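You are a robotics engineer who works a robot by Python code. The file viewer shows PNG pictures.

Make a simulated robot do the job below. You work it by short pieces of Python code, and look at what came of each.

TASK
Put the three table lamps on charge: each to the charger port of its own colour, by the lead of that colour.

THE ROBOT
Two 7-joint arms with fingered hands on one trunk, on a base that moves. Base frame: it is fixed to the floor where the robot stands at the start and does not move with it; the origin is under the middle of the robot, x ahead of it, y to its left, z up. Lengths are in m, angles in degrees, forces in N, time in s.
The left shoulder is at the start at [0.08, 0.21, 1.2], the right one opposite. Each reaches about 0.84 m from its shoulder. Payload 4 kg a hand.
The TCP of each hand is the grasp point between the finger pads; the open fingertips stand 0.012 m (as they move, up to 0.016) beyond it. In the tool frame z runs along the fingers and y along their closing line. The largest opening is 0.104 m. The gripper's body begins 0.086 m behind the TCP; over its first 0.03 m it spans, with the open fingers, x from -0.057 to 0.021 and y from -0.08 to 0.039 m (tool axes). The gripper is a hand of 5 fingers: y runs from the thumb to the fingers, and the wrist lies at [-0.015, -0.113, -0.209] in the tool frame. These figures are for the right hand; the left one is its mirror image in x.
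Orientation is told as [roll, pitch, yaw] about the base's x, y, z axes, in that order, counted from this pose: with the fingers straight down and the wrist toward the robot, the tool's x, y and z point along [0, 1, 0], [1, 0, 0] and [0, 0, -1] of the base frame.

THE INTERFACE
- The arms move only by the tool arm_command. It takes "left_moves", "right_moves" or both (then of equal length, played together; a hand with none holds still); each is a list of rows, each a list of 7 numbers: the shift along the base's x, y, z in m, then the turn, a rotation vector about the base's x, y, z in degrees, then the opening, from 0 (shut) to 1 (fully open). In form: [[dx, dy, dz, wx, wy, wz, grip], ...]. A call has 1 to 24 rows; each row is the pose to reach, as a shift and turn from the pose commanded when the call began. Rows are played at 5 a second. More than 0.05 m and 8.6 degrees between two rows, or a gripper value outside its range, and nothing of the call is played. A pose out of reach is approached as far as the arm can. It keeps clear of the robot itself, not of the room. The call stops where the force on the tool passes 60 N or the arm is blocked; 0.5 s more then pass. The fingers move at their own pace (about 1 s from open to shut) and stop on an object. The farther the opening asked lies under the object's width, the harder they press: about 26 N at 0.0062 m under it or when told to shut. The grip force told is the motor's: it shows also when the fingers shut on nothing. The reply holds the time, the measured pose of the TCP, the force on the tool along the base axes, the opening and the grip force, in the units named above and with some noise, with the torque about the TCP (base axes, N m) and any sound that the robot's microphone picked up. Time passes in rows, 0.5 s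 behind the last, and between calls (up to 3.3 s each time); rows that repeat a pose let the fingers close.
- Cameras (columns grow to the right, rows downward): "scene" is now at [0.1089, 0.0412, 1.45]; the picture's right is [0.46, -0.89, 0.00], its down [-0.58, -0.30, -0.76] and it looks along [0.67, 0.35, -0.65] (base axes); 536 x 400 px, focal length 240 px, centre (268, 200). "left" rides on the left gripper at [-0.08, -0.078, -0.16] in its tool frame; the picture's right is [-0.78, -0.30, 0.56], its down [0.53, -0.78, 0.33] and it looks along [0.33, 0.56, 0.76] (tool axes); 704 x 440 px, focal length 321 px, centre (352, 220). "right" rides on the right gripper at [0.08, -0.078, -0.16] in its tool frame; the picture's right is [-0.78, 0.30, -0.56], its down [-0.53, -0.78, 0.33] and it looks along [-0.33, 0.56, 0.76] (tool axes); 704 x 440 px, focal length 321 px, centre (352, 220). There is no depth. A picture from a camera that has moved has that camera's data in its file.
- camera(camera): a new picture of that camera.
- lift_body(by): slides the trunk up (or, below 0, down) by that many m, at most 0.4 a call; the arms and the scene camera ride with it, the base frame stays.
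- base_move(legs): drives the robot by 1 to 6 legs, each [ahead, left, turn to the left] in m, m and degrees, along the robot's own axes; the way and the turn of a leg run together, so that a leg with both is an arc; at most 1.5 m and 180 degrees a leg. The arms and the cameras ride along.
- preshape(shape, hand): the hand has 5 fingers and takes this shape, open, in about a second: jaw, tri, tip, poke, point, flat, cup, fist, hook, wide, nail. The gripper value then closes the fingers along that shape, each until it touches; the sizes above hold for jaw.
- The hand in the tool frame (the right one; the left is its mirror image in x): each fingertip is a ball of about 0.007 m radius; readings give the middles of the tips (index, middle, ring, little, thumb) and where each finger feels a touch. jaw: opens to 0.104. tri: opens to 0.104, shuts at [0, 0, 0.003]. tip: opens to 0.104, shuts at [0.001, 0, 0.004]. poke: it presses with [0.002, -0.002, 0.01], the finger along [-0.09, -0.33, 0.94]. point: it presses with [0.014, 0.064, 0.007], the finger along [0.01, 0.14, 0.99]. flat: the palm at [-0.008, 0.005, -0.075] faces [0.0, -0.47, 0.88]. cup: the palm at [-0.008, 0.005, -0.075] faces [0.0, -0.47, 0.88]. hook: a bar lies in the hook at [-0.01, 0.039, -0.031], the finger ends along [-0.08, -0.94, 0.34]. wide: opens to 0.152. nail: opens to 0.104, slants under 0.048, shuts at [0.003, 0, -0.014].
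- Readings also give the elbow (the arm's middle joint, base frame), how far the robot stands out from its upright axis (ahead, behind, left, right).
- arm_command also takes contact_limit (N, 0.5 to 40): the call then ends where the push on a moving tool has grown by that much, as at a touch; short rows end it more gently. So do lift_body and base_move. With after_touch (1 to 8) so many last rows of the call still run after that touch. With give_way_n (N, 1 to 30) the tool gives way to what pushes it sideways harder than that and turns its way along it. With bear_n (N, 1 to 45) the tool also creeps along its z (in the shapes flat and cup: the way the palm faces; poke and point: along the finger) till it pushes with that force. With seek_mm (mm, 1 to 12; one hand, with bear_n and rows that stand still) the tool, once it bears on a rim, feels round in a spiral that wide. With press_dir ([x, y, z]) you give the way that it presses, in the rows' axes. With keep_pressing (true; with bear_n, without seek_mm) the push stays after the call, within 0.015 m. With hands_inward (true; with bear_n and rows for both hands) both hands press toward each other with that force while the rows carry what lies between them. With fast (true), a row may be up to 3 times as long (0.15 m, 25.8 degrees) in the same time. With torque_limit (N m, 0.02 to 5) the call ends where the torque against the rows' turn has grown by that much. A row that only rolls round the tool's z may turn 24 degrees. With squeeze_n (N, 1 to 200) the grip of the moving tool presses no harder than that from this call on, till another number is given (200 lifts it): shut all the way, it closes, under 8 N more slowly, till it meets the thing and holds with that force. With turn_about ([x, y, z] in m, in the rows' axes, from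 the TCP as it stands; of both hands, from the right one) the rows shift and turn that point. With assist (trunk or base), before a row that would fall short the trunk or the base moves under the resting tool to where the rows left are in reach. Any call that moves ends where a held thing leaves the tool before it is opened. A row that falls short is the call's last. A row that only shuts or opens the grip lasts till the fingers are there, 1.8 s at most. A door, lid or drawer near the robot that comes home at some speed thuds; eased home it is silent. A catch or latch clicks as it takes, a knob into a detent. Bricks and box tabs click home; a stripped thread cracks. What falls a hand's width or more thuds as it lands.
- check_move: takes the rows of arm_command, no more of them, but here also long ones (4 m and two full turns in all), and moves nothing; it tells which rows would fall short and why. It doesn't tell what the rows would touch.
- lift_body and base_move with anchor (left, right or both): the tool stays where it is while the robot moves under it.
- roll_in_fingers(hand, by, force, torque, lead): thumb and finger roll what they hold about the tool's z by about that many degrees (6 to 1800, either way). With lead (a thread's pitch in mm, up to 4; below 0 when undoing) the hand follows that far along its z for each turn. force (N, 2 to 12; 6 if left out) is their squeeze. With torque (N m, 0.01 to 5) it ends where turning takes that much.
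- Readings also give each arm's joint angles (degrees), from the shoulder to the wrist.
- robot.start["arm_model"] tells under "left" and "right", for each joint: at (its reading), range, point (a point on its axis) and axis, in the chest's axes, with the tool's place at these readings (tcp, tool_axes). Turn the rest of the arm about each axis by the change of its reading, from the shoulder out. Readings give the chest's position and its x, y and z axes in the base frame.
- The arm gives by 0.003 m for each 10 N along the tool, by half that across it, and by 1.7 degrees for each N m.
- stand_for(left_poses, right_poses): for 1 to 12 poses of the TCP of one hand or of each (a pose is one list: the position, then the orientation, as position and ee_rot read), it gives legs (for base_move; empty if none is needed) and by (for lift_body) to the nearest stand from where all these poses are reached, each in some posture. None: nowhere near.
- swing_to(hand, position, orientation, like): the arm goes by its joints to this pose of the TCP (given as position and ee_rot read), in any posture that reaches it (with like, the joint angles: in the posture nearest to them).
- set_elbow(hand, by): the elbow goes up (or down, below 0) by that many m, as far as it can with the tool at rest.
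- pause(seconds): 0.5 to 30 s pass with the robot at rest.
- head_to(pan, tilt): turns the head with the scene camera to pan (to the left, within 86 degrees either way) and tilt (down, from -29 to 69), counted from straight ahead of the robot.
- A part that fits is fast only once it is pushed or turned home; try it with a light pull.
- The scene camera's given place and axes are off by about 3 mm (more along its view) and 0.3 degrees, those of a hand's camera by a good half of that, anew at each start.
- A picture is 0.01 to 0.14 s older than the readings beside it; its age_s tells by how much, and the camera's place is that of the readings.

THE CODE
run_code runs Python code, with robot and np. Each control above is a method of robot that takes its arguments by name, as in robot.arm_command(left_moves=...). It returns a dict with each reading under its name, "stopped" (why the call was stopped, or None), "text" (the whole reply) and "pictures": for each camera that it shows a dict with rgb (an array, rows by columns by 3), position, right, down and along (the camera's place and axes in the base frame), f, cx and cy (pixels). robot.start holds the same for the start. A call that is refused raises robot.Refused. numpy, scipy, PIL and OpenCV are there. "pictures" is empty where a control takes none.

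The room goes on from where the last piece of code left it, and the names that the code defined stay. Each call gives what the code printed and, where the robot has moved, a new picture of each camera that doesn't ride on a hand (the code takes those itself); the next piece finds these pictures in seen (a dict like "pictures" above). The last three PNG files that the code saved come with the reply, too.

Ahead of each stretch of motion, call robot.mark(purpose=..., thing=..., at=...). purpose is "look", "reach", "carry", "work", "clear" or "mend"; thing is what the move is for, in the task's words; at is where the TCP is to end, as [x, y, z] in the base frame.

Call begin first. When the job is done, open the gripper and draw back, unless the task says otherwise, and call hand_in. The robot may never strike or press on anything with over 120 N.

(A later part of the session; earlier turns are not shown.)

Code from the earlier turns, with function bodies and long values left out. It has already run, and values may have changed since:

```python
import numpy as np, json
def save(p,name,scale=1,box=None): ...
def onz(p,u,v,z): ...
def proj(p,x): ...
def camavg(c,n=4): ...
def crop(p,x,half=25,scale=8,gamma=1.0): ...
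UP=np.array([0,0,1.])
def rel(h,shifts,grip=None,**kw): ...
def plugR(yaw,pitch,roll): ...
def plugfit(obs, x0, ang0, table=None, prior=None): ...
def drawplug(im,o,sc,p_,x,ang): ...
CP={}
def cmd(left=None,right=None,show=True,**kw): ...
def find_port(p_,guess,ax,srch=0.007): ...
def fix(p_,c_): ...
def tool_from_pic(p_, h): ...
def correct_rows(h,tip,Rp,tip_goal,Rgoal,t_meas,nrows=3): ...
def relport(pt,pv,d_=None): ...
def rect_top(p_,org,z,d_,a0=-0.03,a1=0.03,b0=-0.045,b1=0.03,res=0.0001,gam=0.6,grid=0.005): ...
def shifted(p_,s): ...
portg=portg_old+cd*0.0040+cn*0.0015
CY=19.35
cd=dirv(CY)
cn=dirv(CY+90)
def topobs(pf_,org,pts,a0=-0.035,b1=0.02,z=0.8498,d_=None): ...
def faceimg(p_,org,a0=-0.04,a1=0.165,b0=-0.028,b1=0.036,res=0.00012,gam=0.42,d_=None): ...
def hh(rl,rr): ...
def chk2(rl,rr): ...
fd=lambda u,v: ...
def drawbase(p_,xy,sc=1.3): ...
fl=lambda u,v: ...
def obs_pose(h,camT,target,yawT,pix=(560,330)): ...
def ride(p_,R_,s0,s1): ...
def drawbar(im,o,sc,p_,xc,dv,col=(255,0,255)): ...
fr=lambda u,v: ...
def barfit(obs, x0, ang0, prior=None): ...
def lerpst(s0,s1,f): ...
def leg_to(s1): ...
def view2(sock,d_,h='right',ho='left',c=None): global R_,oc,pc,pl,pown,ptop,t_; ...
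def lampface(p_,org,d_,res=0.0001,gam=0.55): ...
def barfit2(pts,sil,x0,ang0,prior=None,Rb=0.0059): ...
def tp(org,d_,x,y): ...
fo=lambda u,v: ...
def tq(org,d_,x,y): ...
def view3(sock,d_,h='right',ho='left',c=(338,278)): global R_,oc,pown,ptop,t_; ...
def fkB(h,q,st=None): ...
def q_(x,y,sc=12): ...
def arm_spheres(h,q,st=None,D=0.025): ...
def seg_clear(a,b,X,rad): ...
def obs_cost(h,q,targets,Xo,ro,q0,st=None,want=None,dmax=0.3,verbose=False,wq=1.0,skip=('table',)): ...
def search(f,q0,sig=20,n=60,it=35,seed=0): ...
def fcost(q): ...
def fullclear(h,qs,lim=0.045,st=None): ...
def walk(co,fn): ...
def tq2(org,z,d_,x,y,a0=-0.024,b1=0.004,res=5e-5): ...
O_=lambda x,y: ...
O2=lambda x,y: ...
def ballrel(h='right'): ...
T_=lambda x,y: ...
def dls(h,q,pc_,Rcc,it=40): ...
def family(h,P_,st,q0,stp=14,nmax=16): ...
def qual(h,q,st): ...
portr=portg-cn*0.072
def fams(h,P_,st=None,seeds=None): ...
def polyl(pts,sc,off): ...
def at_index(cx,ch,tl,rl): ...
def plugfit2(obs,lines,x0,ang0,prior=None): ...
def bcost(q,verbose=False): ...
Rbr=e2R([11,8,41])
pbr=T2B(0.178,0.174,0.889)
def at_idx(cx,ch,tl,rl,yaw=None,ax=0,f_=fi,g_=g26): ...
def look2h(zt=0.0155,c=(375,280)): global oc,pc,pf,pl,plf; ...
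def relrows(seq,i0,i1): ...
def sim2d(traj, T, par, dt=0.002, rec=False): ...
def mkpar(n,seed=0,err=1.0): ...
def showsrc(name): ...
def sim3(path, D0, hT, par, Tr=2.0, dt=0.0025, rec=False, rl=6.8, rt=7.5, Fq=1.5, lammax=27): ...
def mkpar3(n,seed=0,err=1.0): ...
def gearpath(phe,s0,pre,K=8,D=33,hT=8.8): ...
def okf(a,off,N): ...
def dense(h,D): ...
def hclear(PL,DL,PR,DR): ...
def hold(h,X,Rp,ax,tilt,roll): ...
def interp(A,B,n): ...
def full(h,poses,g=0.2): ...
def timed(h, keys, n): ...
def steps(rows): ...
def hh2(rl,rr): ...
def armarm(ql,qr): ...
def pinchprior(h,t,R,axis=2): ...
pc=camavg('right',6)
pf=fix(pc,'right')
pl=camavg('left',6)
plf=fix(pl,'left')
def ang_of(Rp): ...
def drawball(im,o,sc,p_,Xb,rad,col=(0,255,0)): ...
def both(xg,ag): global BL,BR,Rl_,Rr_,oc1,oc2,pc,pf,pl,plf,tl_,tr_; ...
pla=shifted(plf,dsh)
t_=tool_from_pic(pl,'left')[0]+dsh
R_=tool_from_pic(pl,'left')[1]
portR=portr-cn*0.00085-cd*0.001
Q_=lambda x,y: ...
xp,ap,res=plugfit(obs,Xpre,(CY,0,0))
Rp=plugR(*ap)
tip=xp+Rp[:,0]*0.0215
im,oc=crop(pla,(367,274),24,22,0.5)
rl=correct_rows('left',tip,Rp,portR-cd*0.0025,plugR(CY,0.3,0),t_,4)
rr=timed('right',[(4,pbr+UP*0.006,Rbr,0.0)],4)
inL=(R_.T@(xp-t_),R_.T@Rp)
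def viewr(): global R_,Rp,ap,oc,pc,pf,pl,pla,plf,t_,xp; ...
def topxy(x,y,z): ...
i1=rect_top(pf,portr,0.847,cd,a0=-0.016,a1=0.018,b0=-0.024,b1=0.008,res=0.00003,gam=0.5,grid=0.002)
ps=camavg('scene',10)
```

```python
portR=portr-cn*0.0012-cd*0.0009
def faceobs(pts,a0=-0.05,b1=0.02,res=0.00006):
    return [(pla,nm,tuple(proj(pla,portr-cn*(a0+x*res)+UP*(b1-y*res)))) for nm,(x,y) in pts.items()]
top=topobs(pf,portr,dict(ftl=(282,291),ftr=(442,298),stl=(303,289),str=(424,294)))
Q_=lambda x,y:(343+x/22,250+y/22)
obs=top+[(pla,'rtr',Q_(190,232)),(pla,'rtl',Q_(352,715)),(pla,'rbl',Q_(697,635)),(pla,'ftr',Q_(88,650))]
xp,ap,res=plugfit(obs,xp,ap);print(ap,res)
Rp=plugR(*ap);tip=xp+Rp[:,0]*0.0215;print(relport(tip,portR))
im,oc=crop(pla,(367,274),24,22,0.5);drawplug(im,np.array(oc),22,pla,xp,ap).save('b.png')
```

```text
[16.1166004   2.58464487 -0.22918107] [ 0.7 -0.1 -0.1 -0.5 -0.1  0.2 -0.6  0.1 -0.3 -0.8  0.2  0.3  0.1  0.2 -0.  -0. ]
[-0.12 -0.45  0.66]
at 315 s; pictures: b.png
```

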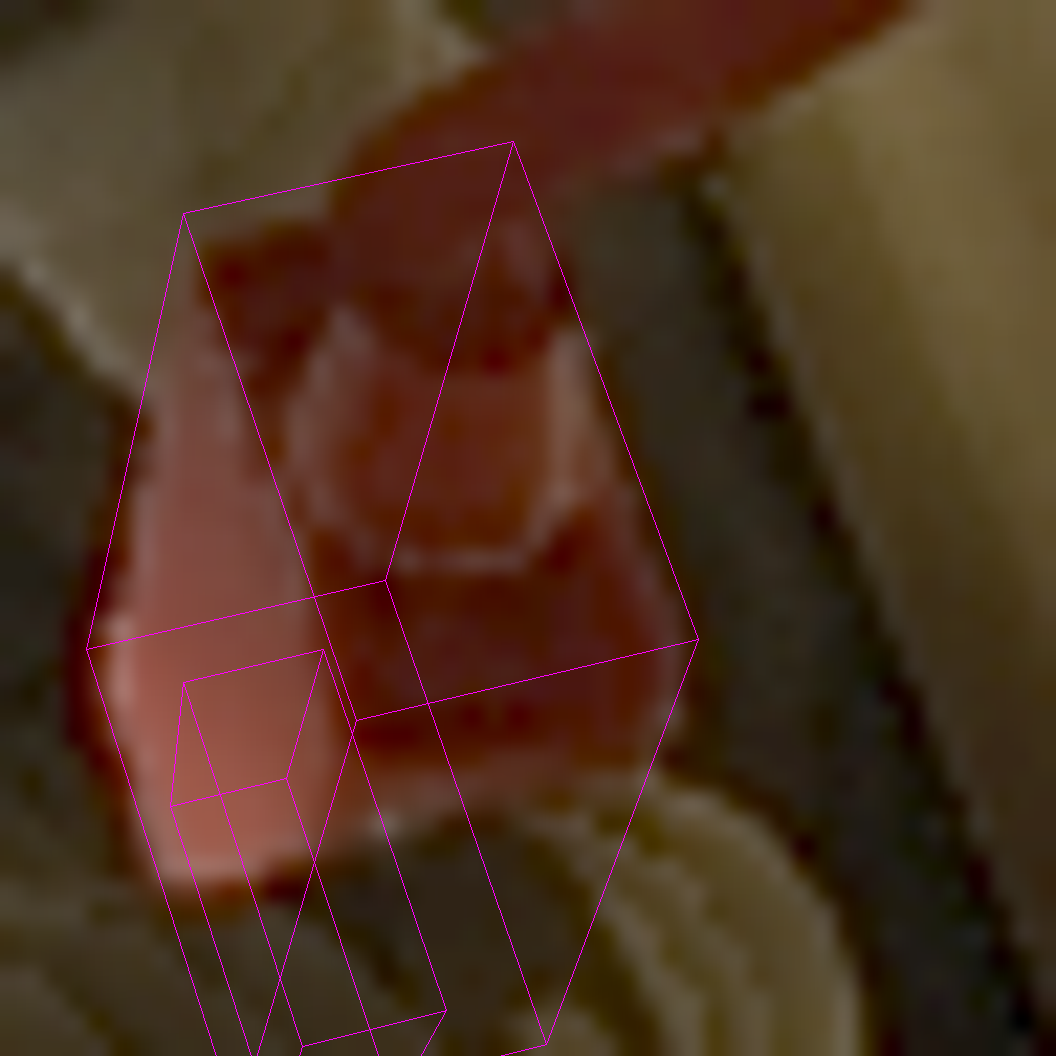

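```python
tipe=tip+UP*0.0003
rl=correct_rows('left',tipe,plugR(ap[0]+2.2,3.0,0),tipe-cd*0.003+cn*0.0004-UP*0.001,plugR(CY,0.3,0),t_,2)
rl[0][:3]=list(np.array(rl[0][:3])-cd*0.001);print(np.round(rl,4))
inL=(R_.T@(xp-t_),R_.T@Rp)
robot.mark(purpose='mend',thing='red lead, flat plug (off the rim of the red port)',at=list(map(float,t_+np.array(rl[-1][:3]))))
r=cmd(left=rl,squeeze_n=9)
viewr()
```

```text
[[-0.0023 -0.0009  0.0002 -0.4358  1.2777  0.5166  0.    ]
 [-0.0028 -0.0011  0.0003 -0.8716  2.5555  1.0332  0.    ]]
t 315.9 stopped: None {}
  left [0.7293, 0.1712, 0.8462] [48.4, -0.9, -71.9] F [1.2, -0.3, -0.4] T [-0.01, 0.0, 0.01] w 0.0102 gf 8.8
     q [-71.3, -54.0, 53.9, 118.3, 23.1, -24.6, -40.0] elbowT [-0.2    0.569  1.024] tips [-0.0013, 0.0132, 0.0044] [0.0013, -0.0135, 0.0034]
   >> left_touch: [[0.0003, 0.0088, 0.0049], -, -, -, [-0.001, -0.0083, 0.003]]
   >> left joints allow a turn about the tool's z of: [70.0, -60.0]
(array([ 0.4 , -0.83]), np.float64(14.8))
pred [ 0.67 -0.49 -0.51] [17.04678418  0.23826552 -0.75116654]
at 316 s; pictures: scene, a.png, b.png
```

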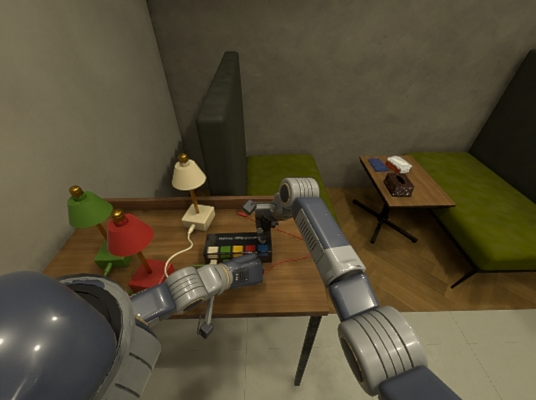

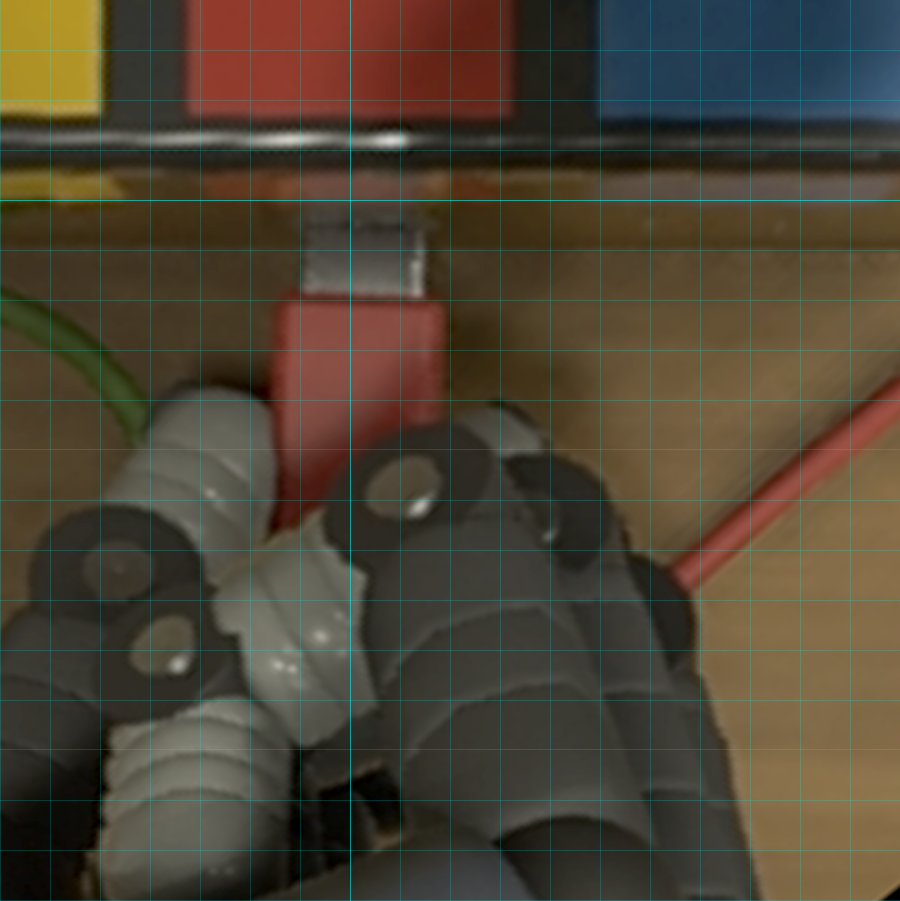

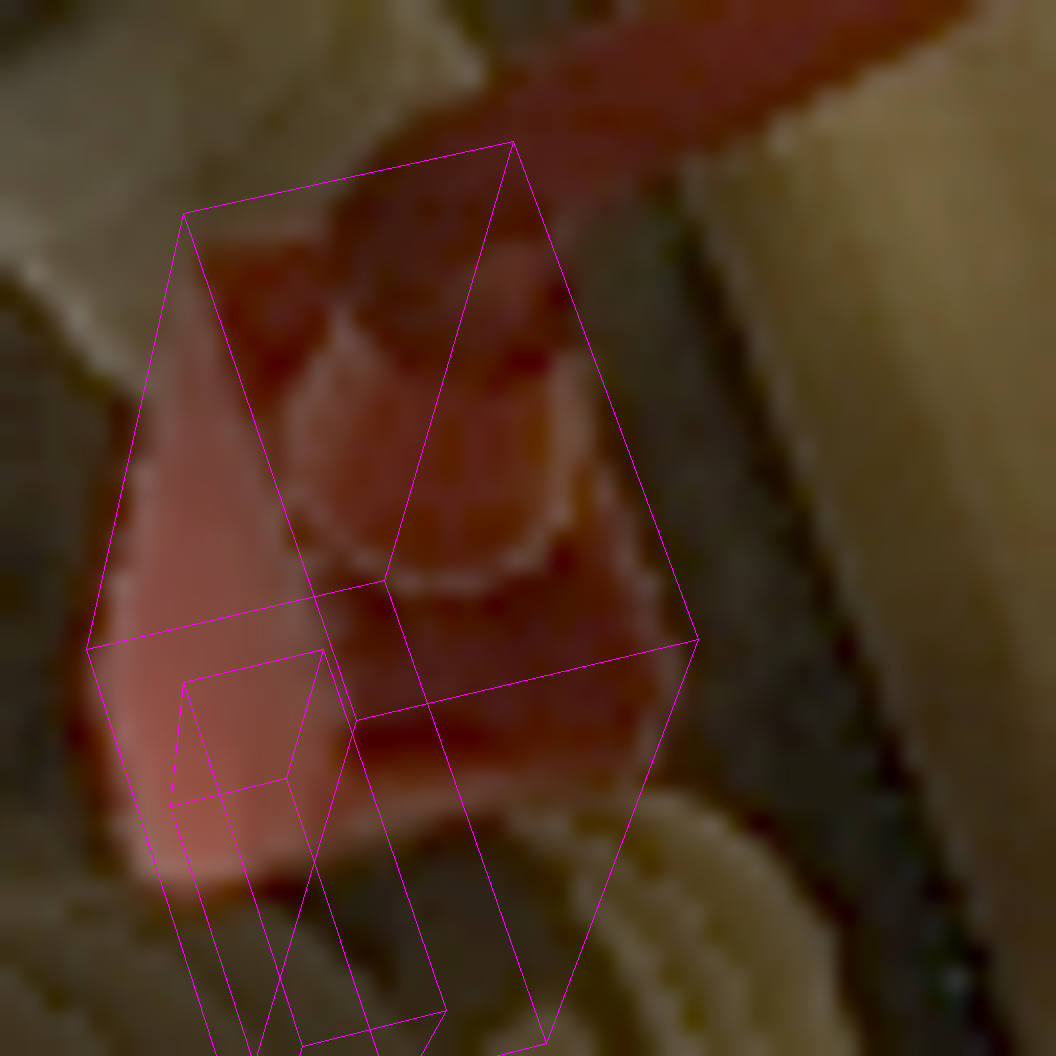

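```python
robot.mark(purpose='work',thing='charger (hold it down)',at=list(map(float,pbr)))
r=cmd(right=[[0]*7]*4,bear_n=14,keep_pressing=True)
robot.mark(purpose='work',thing='red lead, flat plug into the red port',at=list(map(float,CP['left'][0]+cd*0.012)))
r=rel('left',[cd*0.002+cn*0.0002,cd*0.004+cn*0.0003,cd*0.006+cn*0.0003,cd*0.0075+cn*0.0003],grip=0.0,contact_limit=7,squeeze_n=14)
viewr()
```

```text
t 317.2 stopped: None {}
  right [0.8008, 0.1593, 0.8888] [10.8, 6.9, 40.9] F [3.3, -1.4, 12.5] T [0.02, -0.05, -0.03] w 0.0003 gf 6.9
     q [-40.1, 65.8, -9.5, 31.2, 21.7, -67.6, -4.4] elbowT [-0.165  0.002  1.049] tips [0.002, 0.0023, 0.0027] [0.0003, -0.0074, 0.0039]
   >> left_mean force: [-0.27, 0.17, 0.32]
   >> left_touch: [[-0.0007, 0.0084, 0.0043], -, -, -, [0.0005, -0.0074, 0.0028]]
   >> right_mean force: [1.55, -1.18, 7.97]
   >> right_still pressing with: 14
   >> right_touch: [[-0.0007, 0.0018, 0.008], -, -, -, -]
   >> right joints allow a turn about the tool's z of: [50.0, -20.0]
t 318.5 stopped: None {}
  left [0.735, 0.1724, 0.8483] [48.3, -0.9, -71.9] F [-5.8, -0.5, 0.3] T [0.01, 0.0, -0.01] w 0.0104 gf 13.9
     q [-73.0, -54.6, 55.2, 117.3, 24.5, -24.3, -39.8] elbowT [-0.191  0.57   1.028] tips [-0.0029, 0.0131, 0.0043] [-0.002, -0.0137, 0.0026]
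   >> left_touch: [[-0.004, 0.009, 0.0042], -, -, -, [-0.002, -0.0079, 0.0032]]
   >> right_still pressing with: 14
   >> right_touch: [[-0.0016, 0.002, 0.0089], -, -, -, -]
   >> left joints allow a turn about the tool's z of: [70.0, -60.0]
(array([ 1.26, -1.93]), np.float64(16.2))
pred [ 4.7  -0.3  -0.21] [16.99191198  0.02098955 -0.8027416 ]
at 319 s; pictures: scene, a.png, b.png
```

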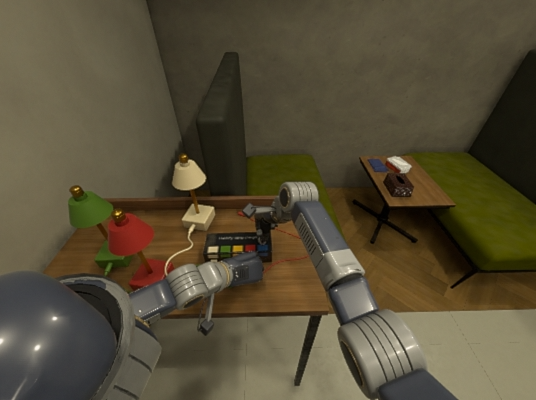

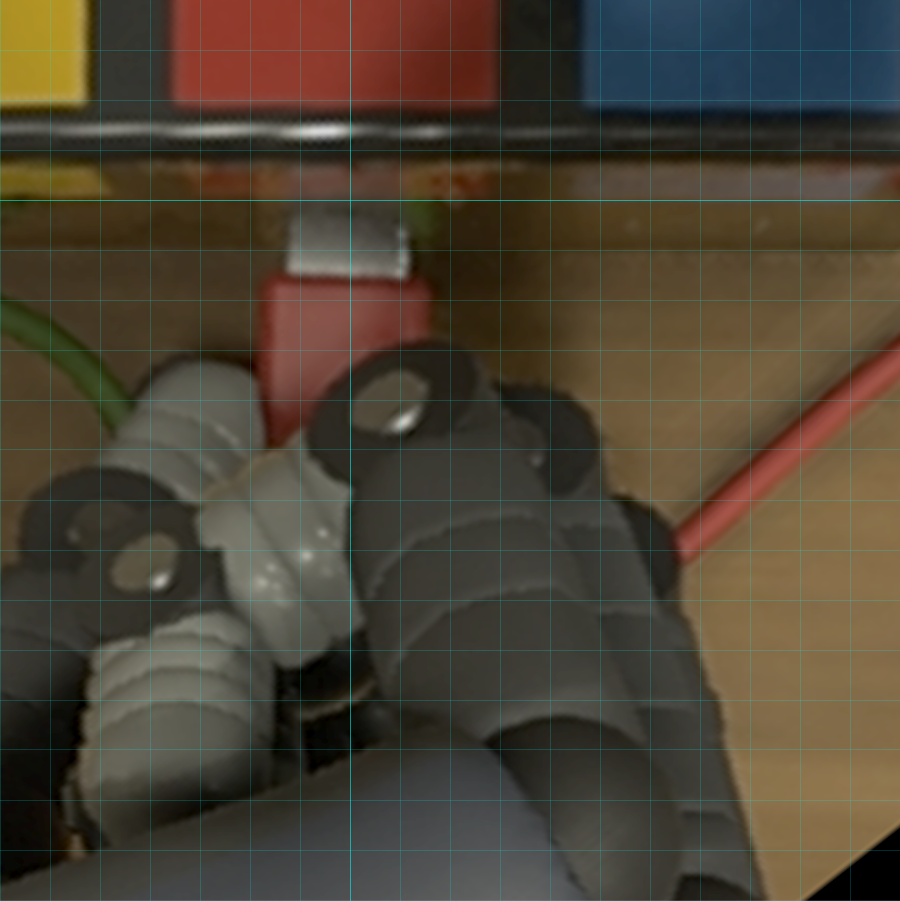

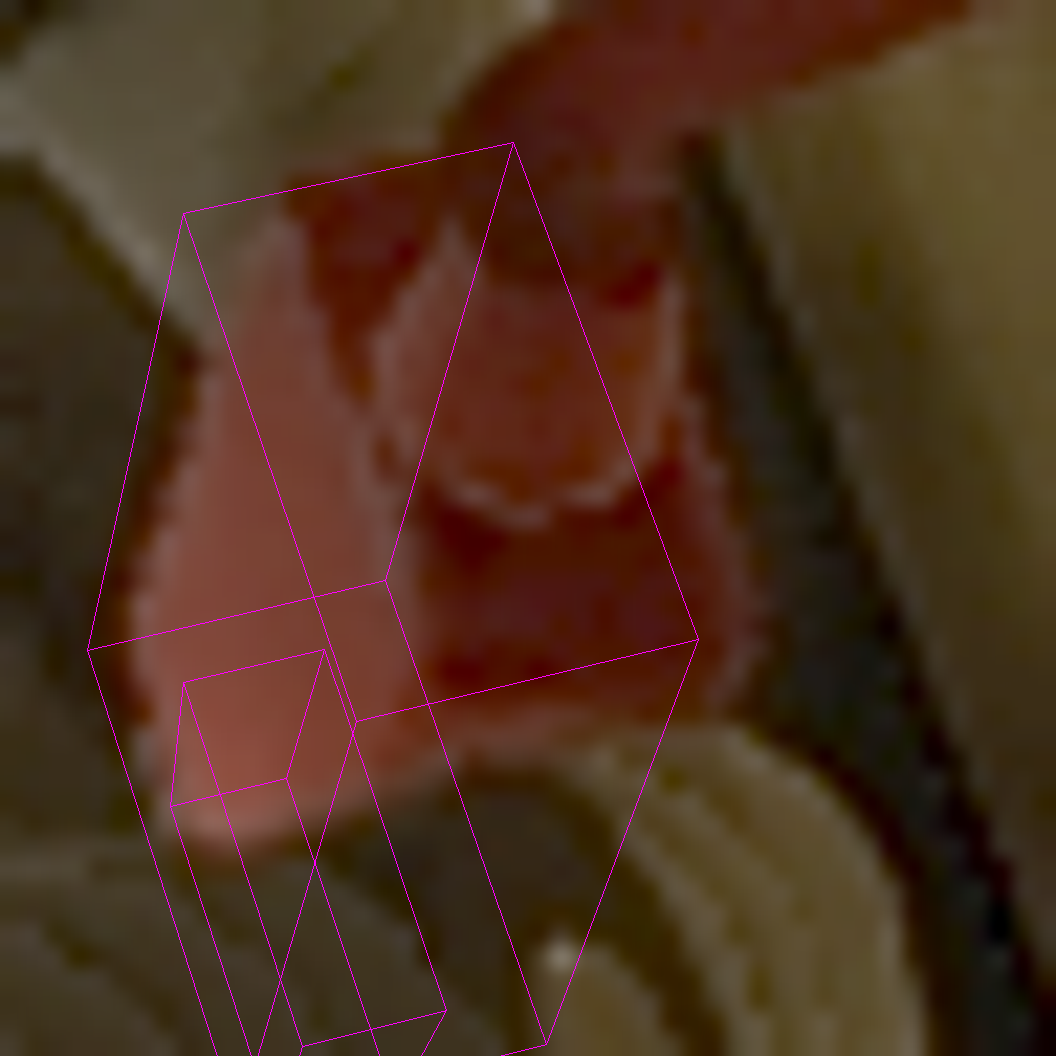

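```python
pfa=shifted(pf,-cn*0.0015)
top=[(pfa,nm,uv) for _,nm,uv in topobs(pf,portr,dict(ftl=(265,275),ftr=(430,281),stl=(288,273),str=(409,277)))]
obs=top+[(pla,'rtr',Q_(283,172)),(pla,'rtl',Q_(437,660)),(pla,'rbl',Q_(780,585)),(pla,'ftr',Q_(122,600))]
xp,ap,res=plugfit(obs,xp,ap);print(ap,res)
Rp=plugR(*ap);tip=xp+Rp[:,0]*0.0215;print(relport(tip,portR),relport(xp-Rp[:,0]*0.004,portR))
im,oc=crop(pla,(367,274),24,22,0.5);drawplug(im,np.array(oc),22,pla,xp,ap).save('b.png')
```

```text
[16.22823776  2.81027967 -0.05984171] [ 1.  -0.  -0.4 -1.  -0.1  0.1 -0.7  0.1 -0.5 -1.1  0.2  0.2  0.2  0.4 -0.1 -0.3]
[ 1.76 -0.36 -0.45] [-23.67   1.03  -1.7 ]
at 319 s; pictures: b.png
```

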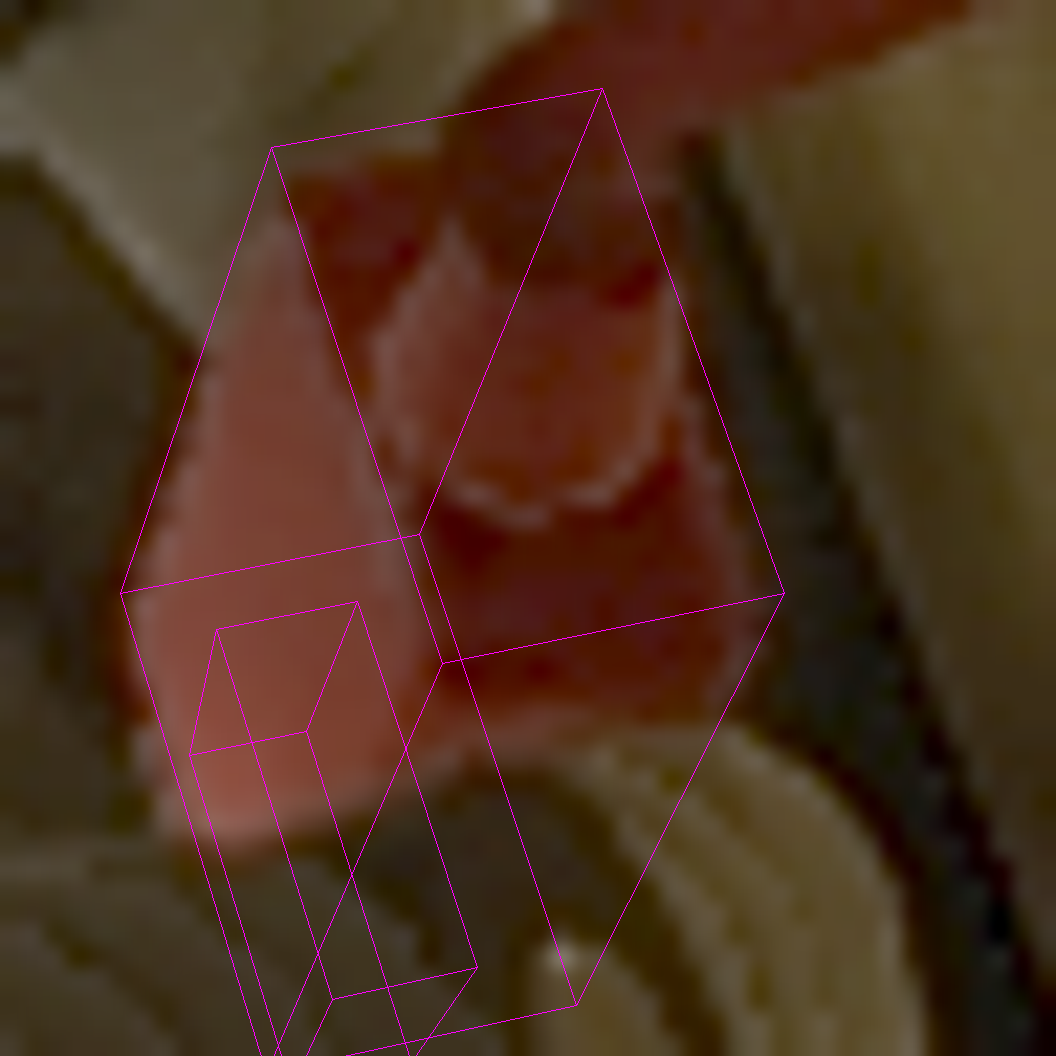

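```python
r=rel('left',[cd*0.003+UP*0.0012-cn*0.0006,cd*0.006+UP*0.0019-cn*0.001,cd*0.009+UP*0.0022-cn*0.001,cd*0.012+UP*0.0022-cn*0.001],grip=0.0,contact_limit=10,squeeze_n=20)
viewr()
```

```text
t 319.9 stopped: stopped in row 4 (left hand): the force on the tool changed by as much as was asked; the commanded pose now lies on the row's line, as far along as the tool got {}
  left [0.7364, 0.1726, 0.8486] [47.9, -0.8, -72.1] F [-5.7, -1.3, -0.3] T [0.03, 0.01, -0.01] w 0.0107 gf 19.4
     q [-74.1, -54.8, 56.1, 117.1, 25.1, -24.9, -39.6] elbowT [-0.19   0.568  1.024] tips [-0.0008, 0.0124, 0.0043] [-0.0028, -0.0124, 0.003]
   >> left_touch: [[-0.0006, 0.0078, 0.0038], -, -, -, [-0.0018, -0.0082, 0.0038]]
   >> right_still pressing with: 14
   >> right_touch: [[-0.0013, 0.0019, 0.0067], -, -, -, -]
   >> left joints allow a turn about the tool's z of: [70.0, -60.0]
   >> stopped in row 4 (left hand): the force on the tool changed by as much as was asked; the commanded pose now lies on the row's line, as far along as the tool got
(array([ 0.58, -1.13]), np.float64(16.2))
pred [ 6.44 -1.9   0.92] [16.81905363 -0.30123227 -0.62533509]
at 320 s; pictures: scene, a.png, b.png
```

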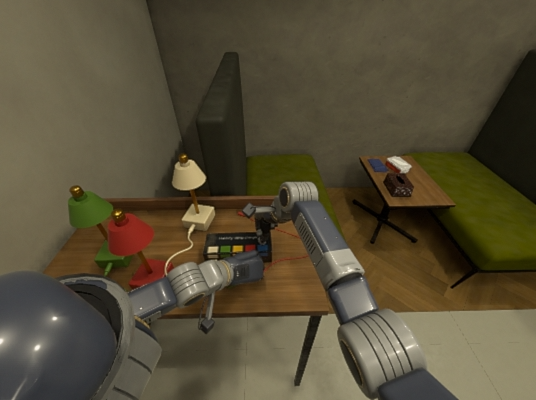

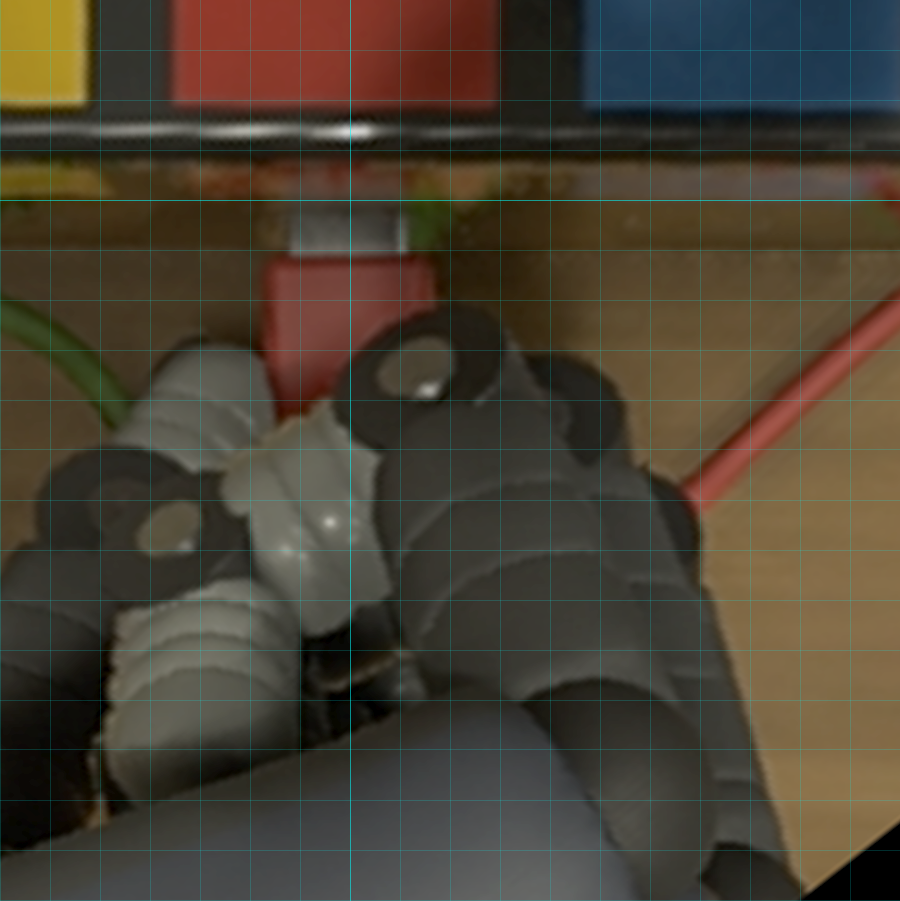

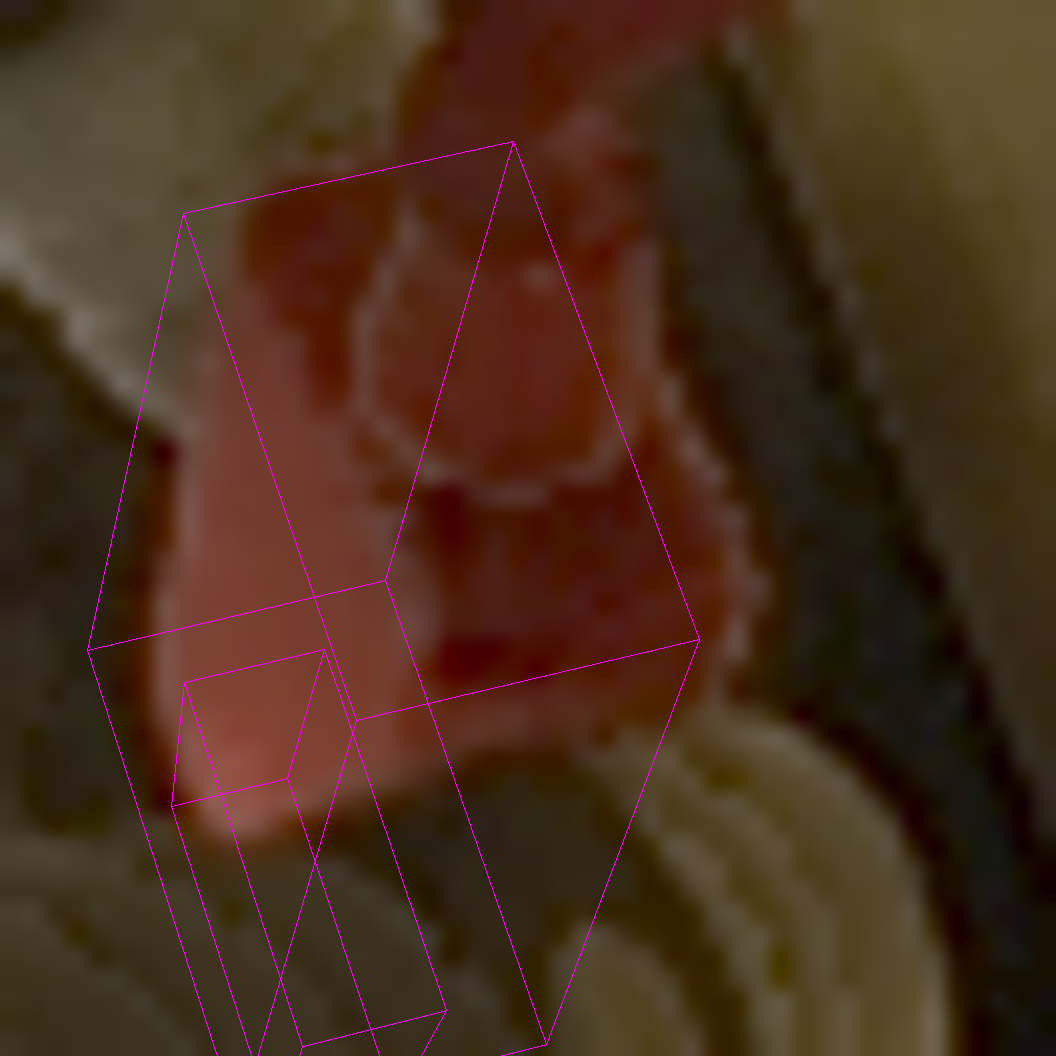

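```python
r=rel('left',[cd*0.0035+UP*0.0005,cd*0.007+UP*0.001,cd*0.0105+UP*0.0012,cd*0.0135+UP*0.0012],grip=0.0,contact_limit=15,squeeze_n=24)
viewr()
```

```text
t 321.5 stopped: stopped in row 4 (left hand): the force on the tool changed by as much as was asked; the commanded pose now lies on the row's line, as far along as the tool got {'heard': 'snap'}
  left [0.7418, 0.1742, 0.8483] [47.6, -0.9, -72.3] F [-7.3, -0.6, -0.1] T [0.0, 0.01, -0.02] w 0.0102 gf 24.3
     q [-75.9, -55.9, 57.3, 116.2, 26.8, -24.4, -39.4] elbowT [-0.179  0.577  1.032] tips [-0.0008, 0.0124, 0.0043] [-0.0028, -0.0124, 0.003]
   >> left_touch: [[-0.0023, 0.0094, 0.0035], -, -, -, [-0.0027, -0.0079, 0.0034]]
   >> right_still pressing with: 14
   >> right_touch: [[-0.0013, 0.0018, 0.0069], -, -, -, -]
   >> left joints allow a turn about the tool's z of: [60.0, -60.0]
   >> heard: snap
   >> stopped in row 4 (left hand): the force on the tool changed by as much as was asked; the commanded pose now lies on the row's line, as far along as the tool got
(array([ 1.42, -1.72]), np.float64(17.2))
pred [10.55 -1.39  1.43] [16.64734382 -0.51989078 -0.68792867]
at 321 s; pictures: scene, a.png, b.png
```

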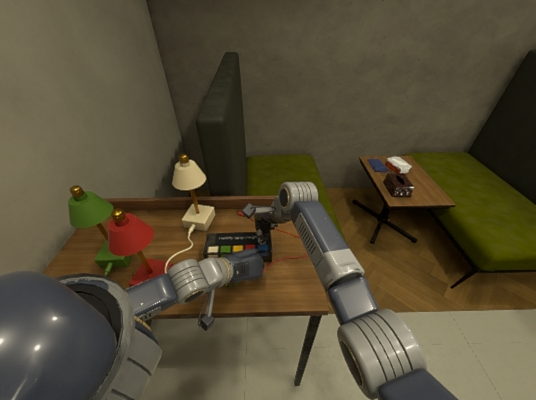

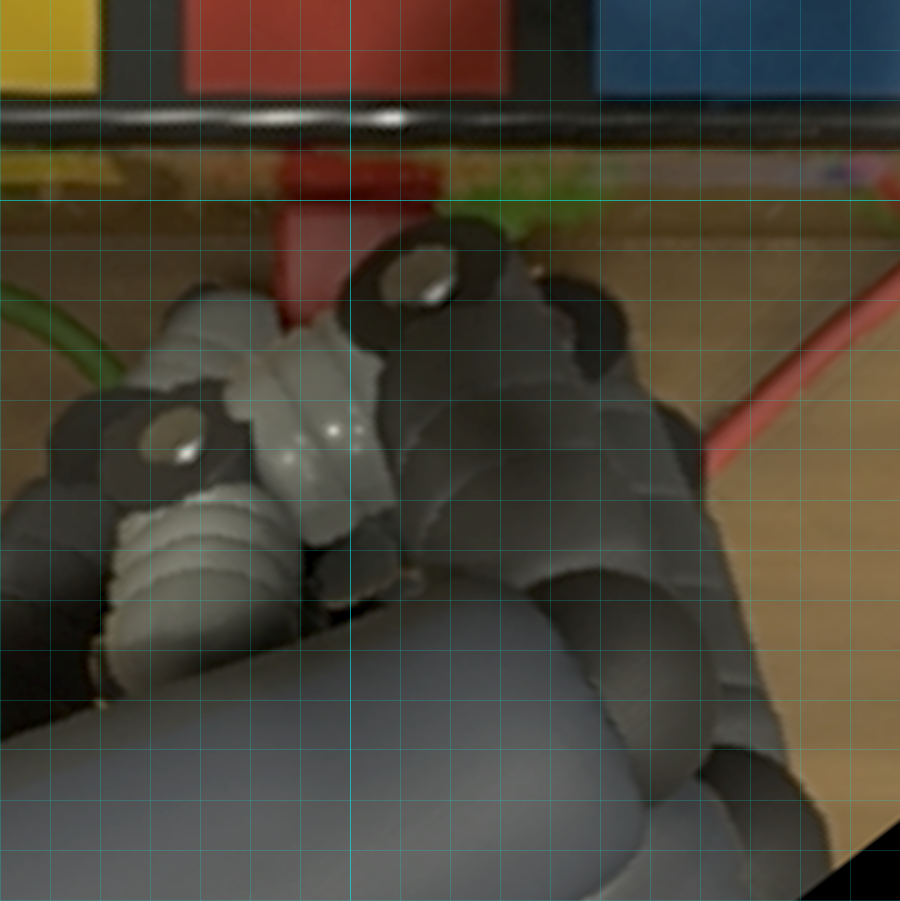

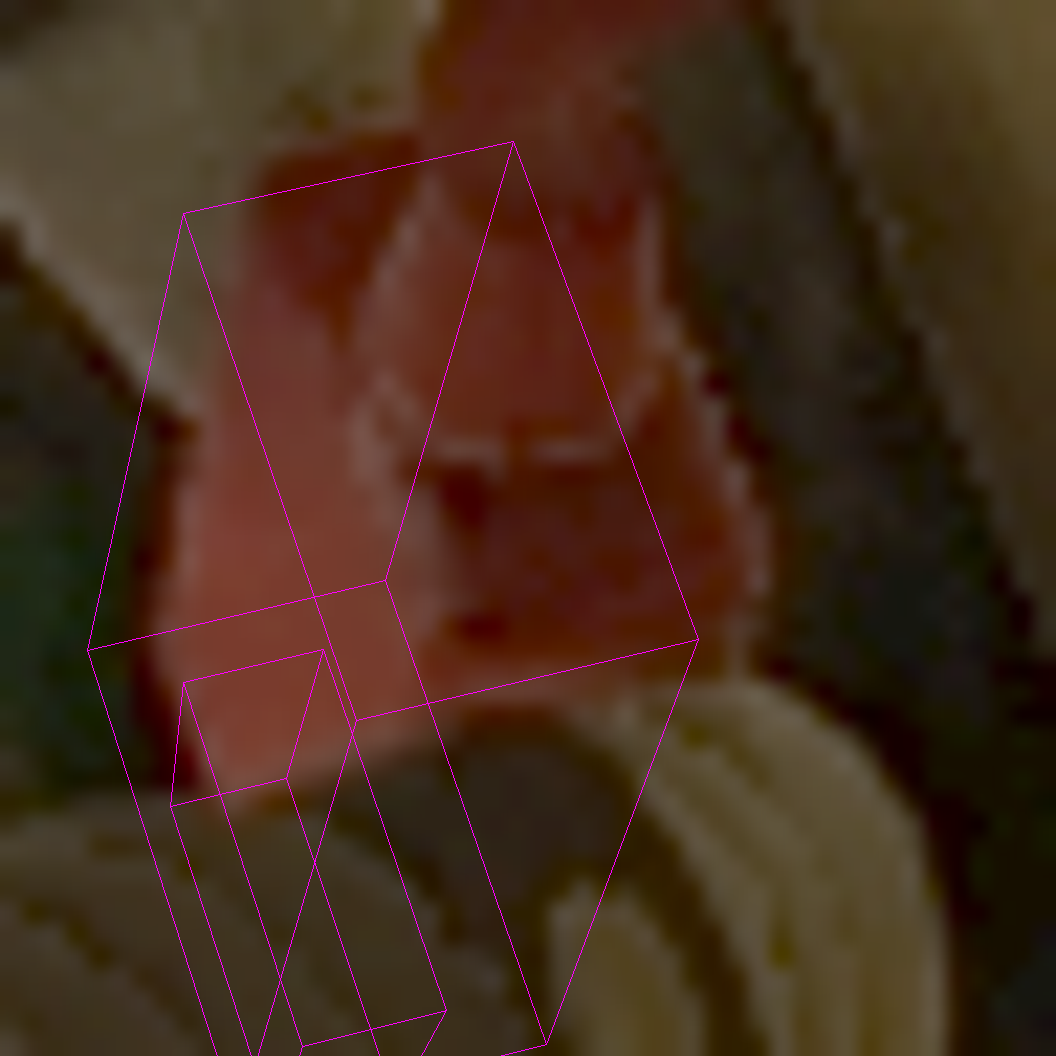

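```python
robot.mark(purpose='work',thing='red lead, flat plug (light pull to check)',at=list(map(float,CP['left'][0]-cd*0.011)))
r=rel('left',[-cd*0.004-UP*0.001,-cd*0.008-UP*0.002,-cd*0.011-UP*0.0028],grip=0.0,squeeze_n=6)
viewr();save(pc,'c.png',2)
```

```text
t 322.5 stopped: None {}
  left [0.7362, 0.1736, 0.8467] [48.5, -0.7, -71.8] F [7.0, 3.5, 1.2] T [-0.02, -0.01, 0.02] w 0.0094 gf 6.6
     q [-72.8, -54.1, 55.2, 117.2, 23.7, -24.4, -39.9] elbowT [-0.194  0.57   1.024] tips [-0.0006, 0.0138, 0.004] [0.0003, -0.0127, 0.003]
   >> left_touch: [[0.0001, 0.0101, 0.0044], -, -, -, [-0.0004, -0.0073, 0.0042]]
   >> right_still pressing with: 14
   >> right_touch: [[-0.0012, 0.0009, 0.0064], -, -, -, -]
   >> left joints allow a turn about the tool's z of: [70.0, -60.0]
(array([ 2.52, -1.13]), np.float64(16.5))
pred [ 6.65 -0.16  0.01] [17.09455054  0.41682131 -0.66816871]
at 322 s; pictures: scene, a.png, b.png, c.png
```

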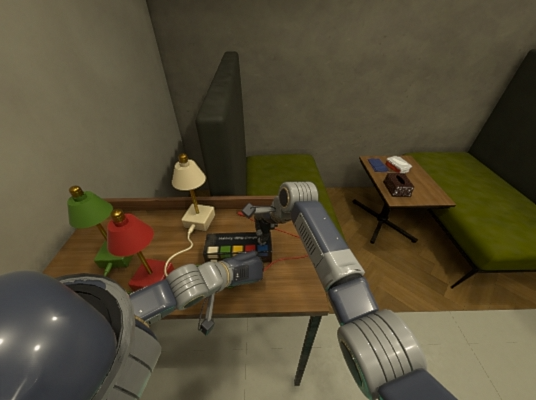

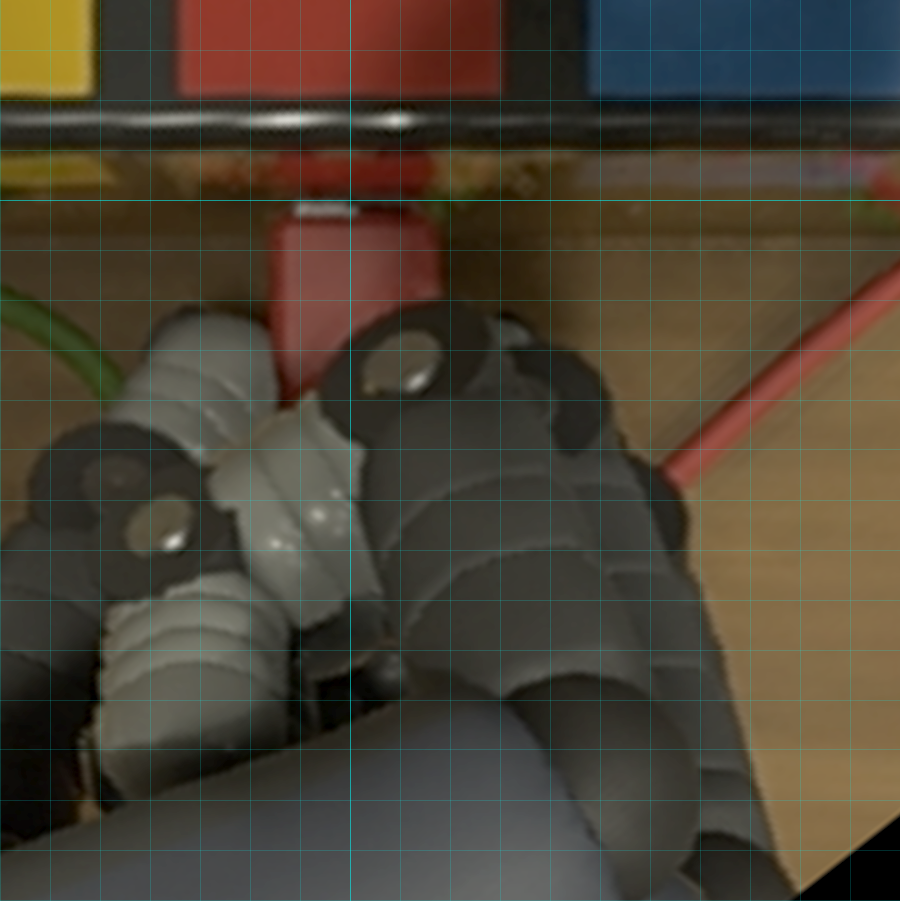

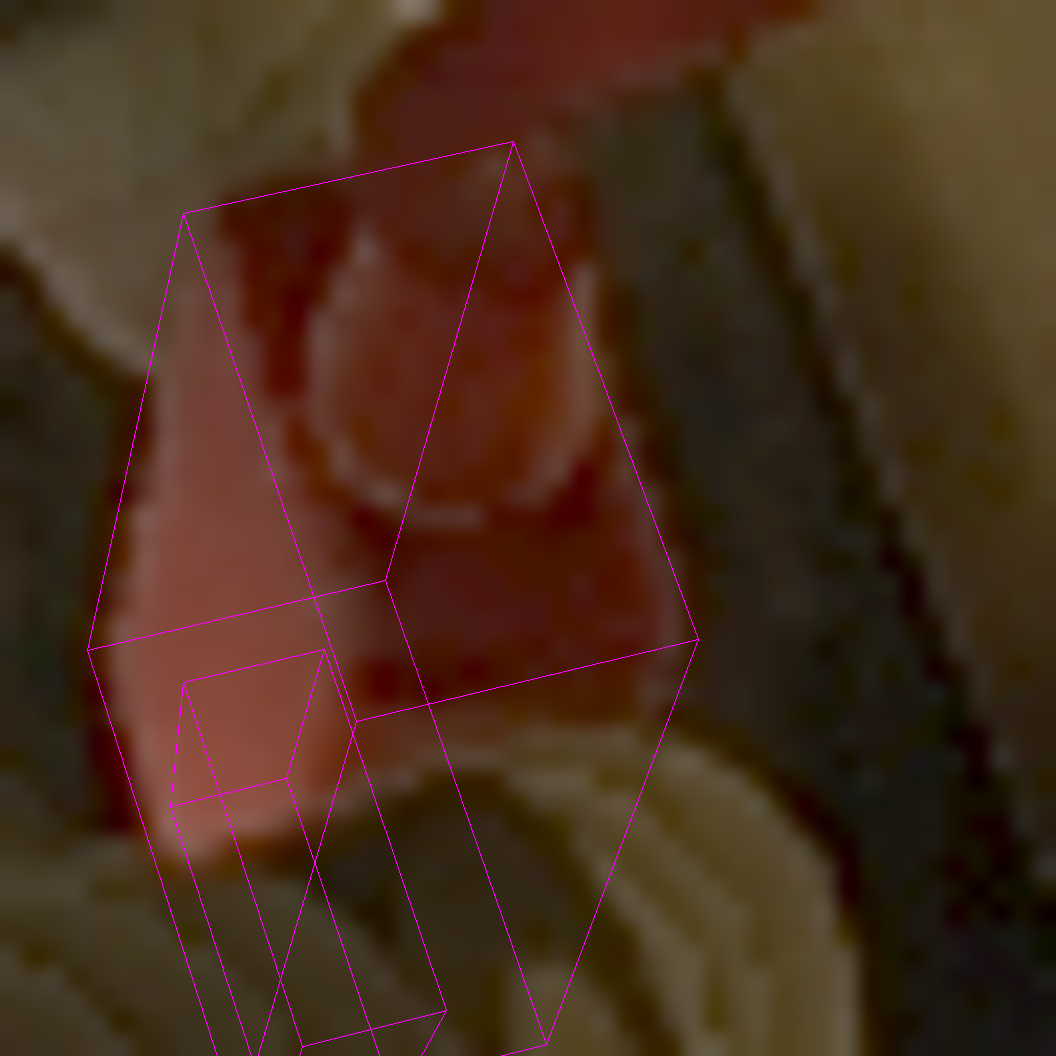

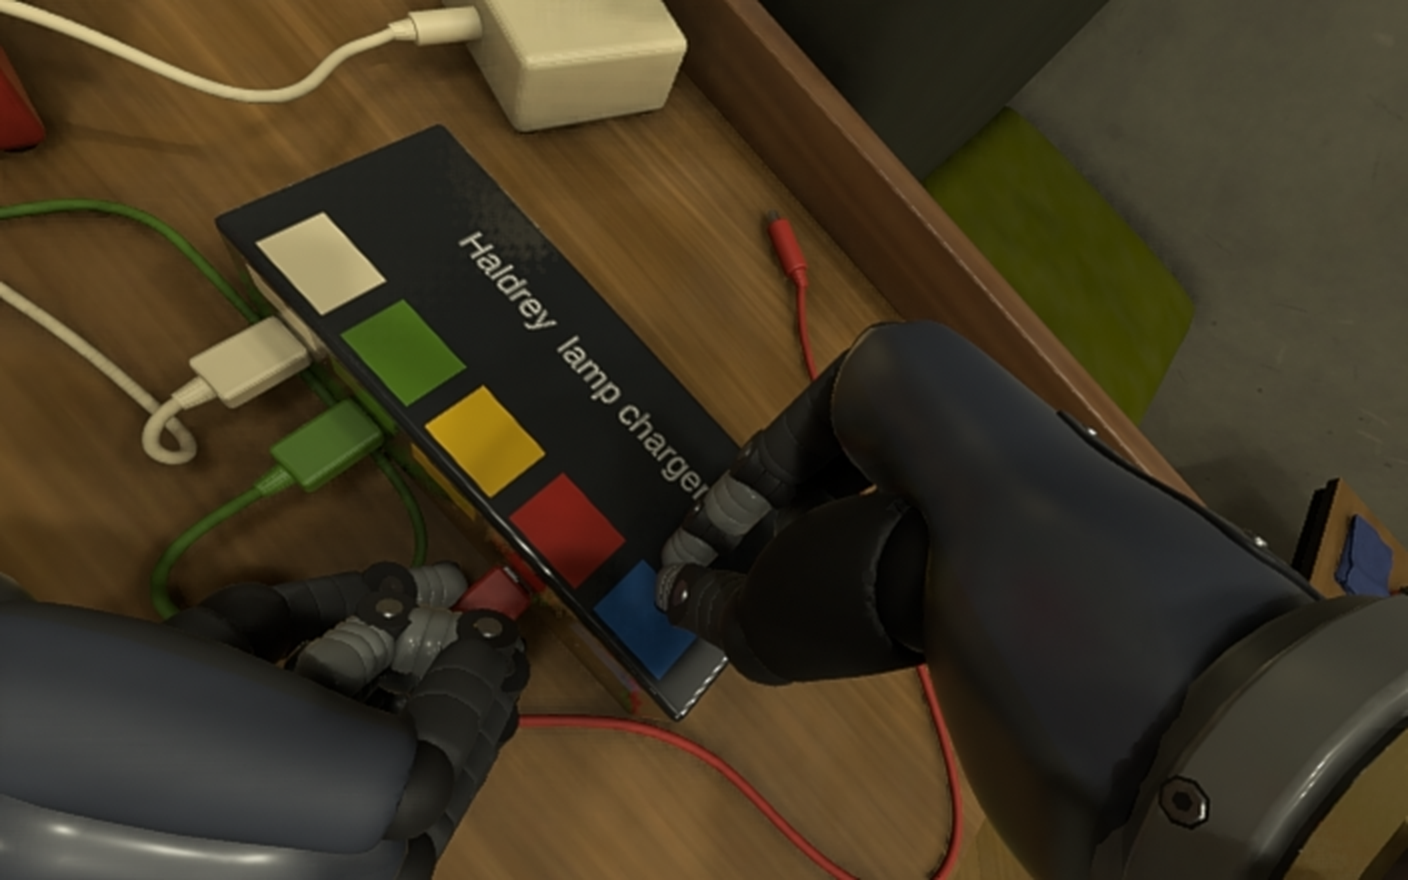

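```python
robot.mark(purpose='work',thing='red lead, flat plug (press flush)',at=list(map(float,CP['left'][0]+cd*0.013)))
r=rel('left',[cd*0.0045+UP*0.001,cd*0.009+UP*0.002,cd*0.0135+UP*0.003],grip=0.0,squeeze_n=16)
viewr()
```

```text
t 323.4 stopped: None {}
  left [0.7415, 0.1732, 0.849] [47.9, -0.9, -72.1] F [-9.1, -1.6, 0.0] T [0.03, 0.11, -0.02] w 0.0098 gf 15.8
     q [-75.5, -55.2, 57.3, 116.6, 26.0, -25.1, -39.3] elbowT [-0.181  0.573  1.03 ] tips [-0.0013, 0.0138, 0.0038] [-0.0047, -0.0136, 0.0026]
   >> left_touch: [[-0.0009, 0.0089, 0.004], -, -, -, [-0.004, -0.0078, 0.0022]]
   >> right_still pressing with: 14
   >> right_touch: [[-0.0006, 0.0015, 0.0082], -, -, -, -]
   >> left joints allow a turn about the tool's z of: [60.0, -60.0]
(array([ 0.88, -1.07]), np.float64(15.9))
pred [11.04 -2.79  2.56] [16.86621918 -0.30967901 -0.7229317 ]
at 323 s; pictures: scene, a.png, b.png
```

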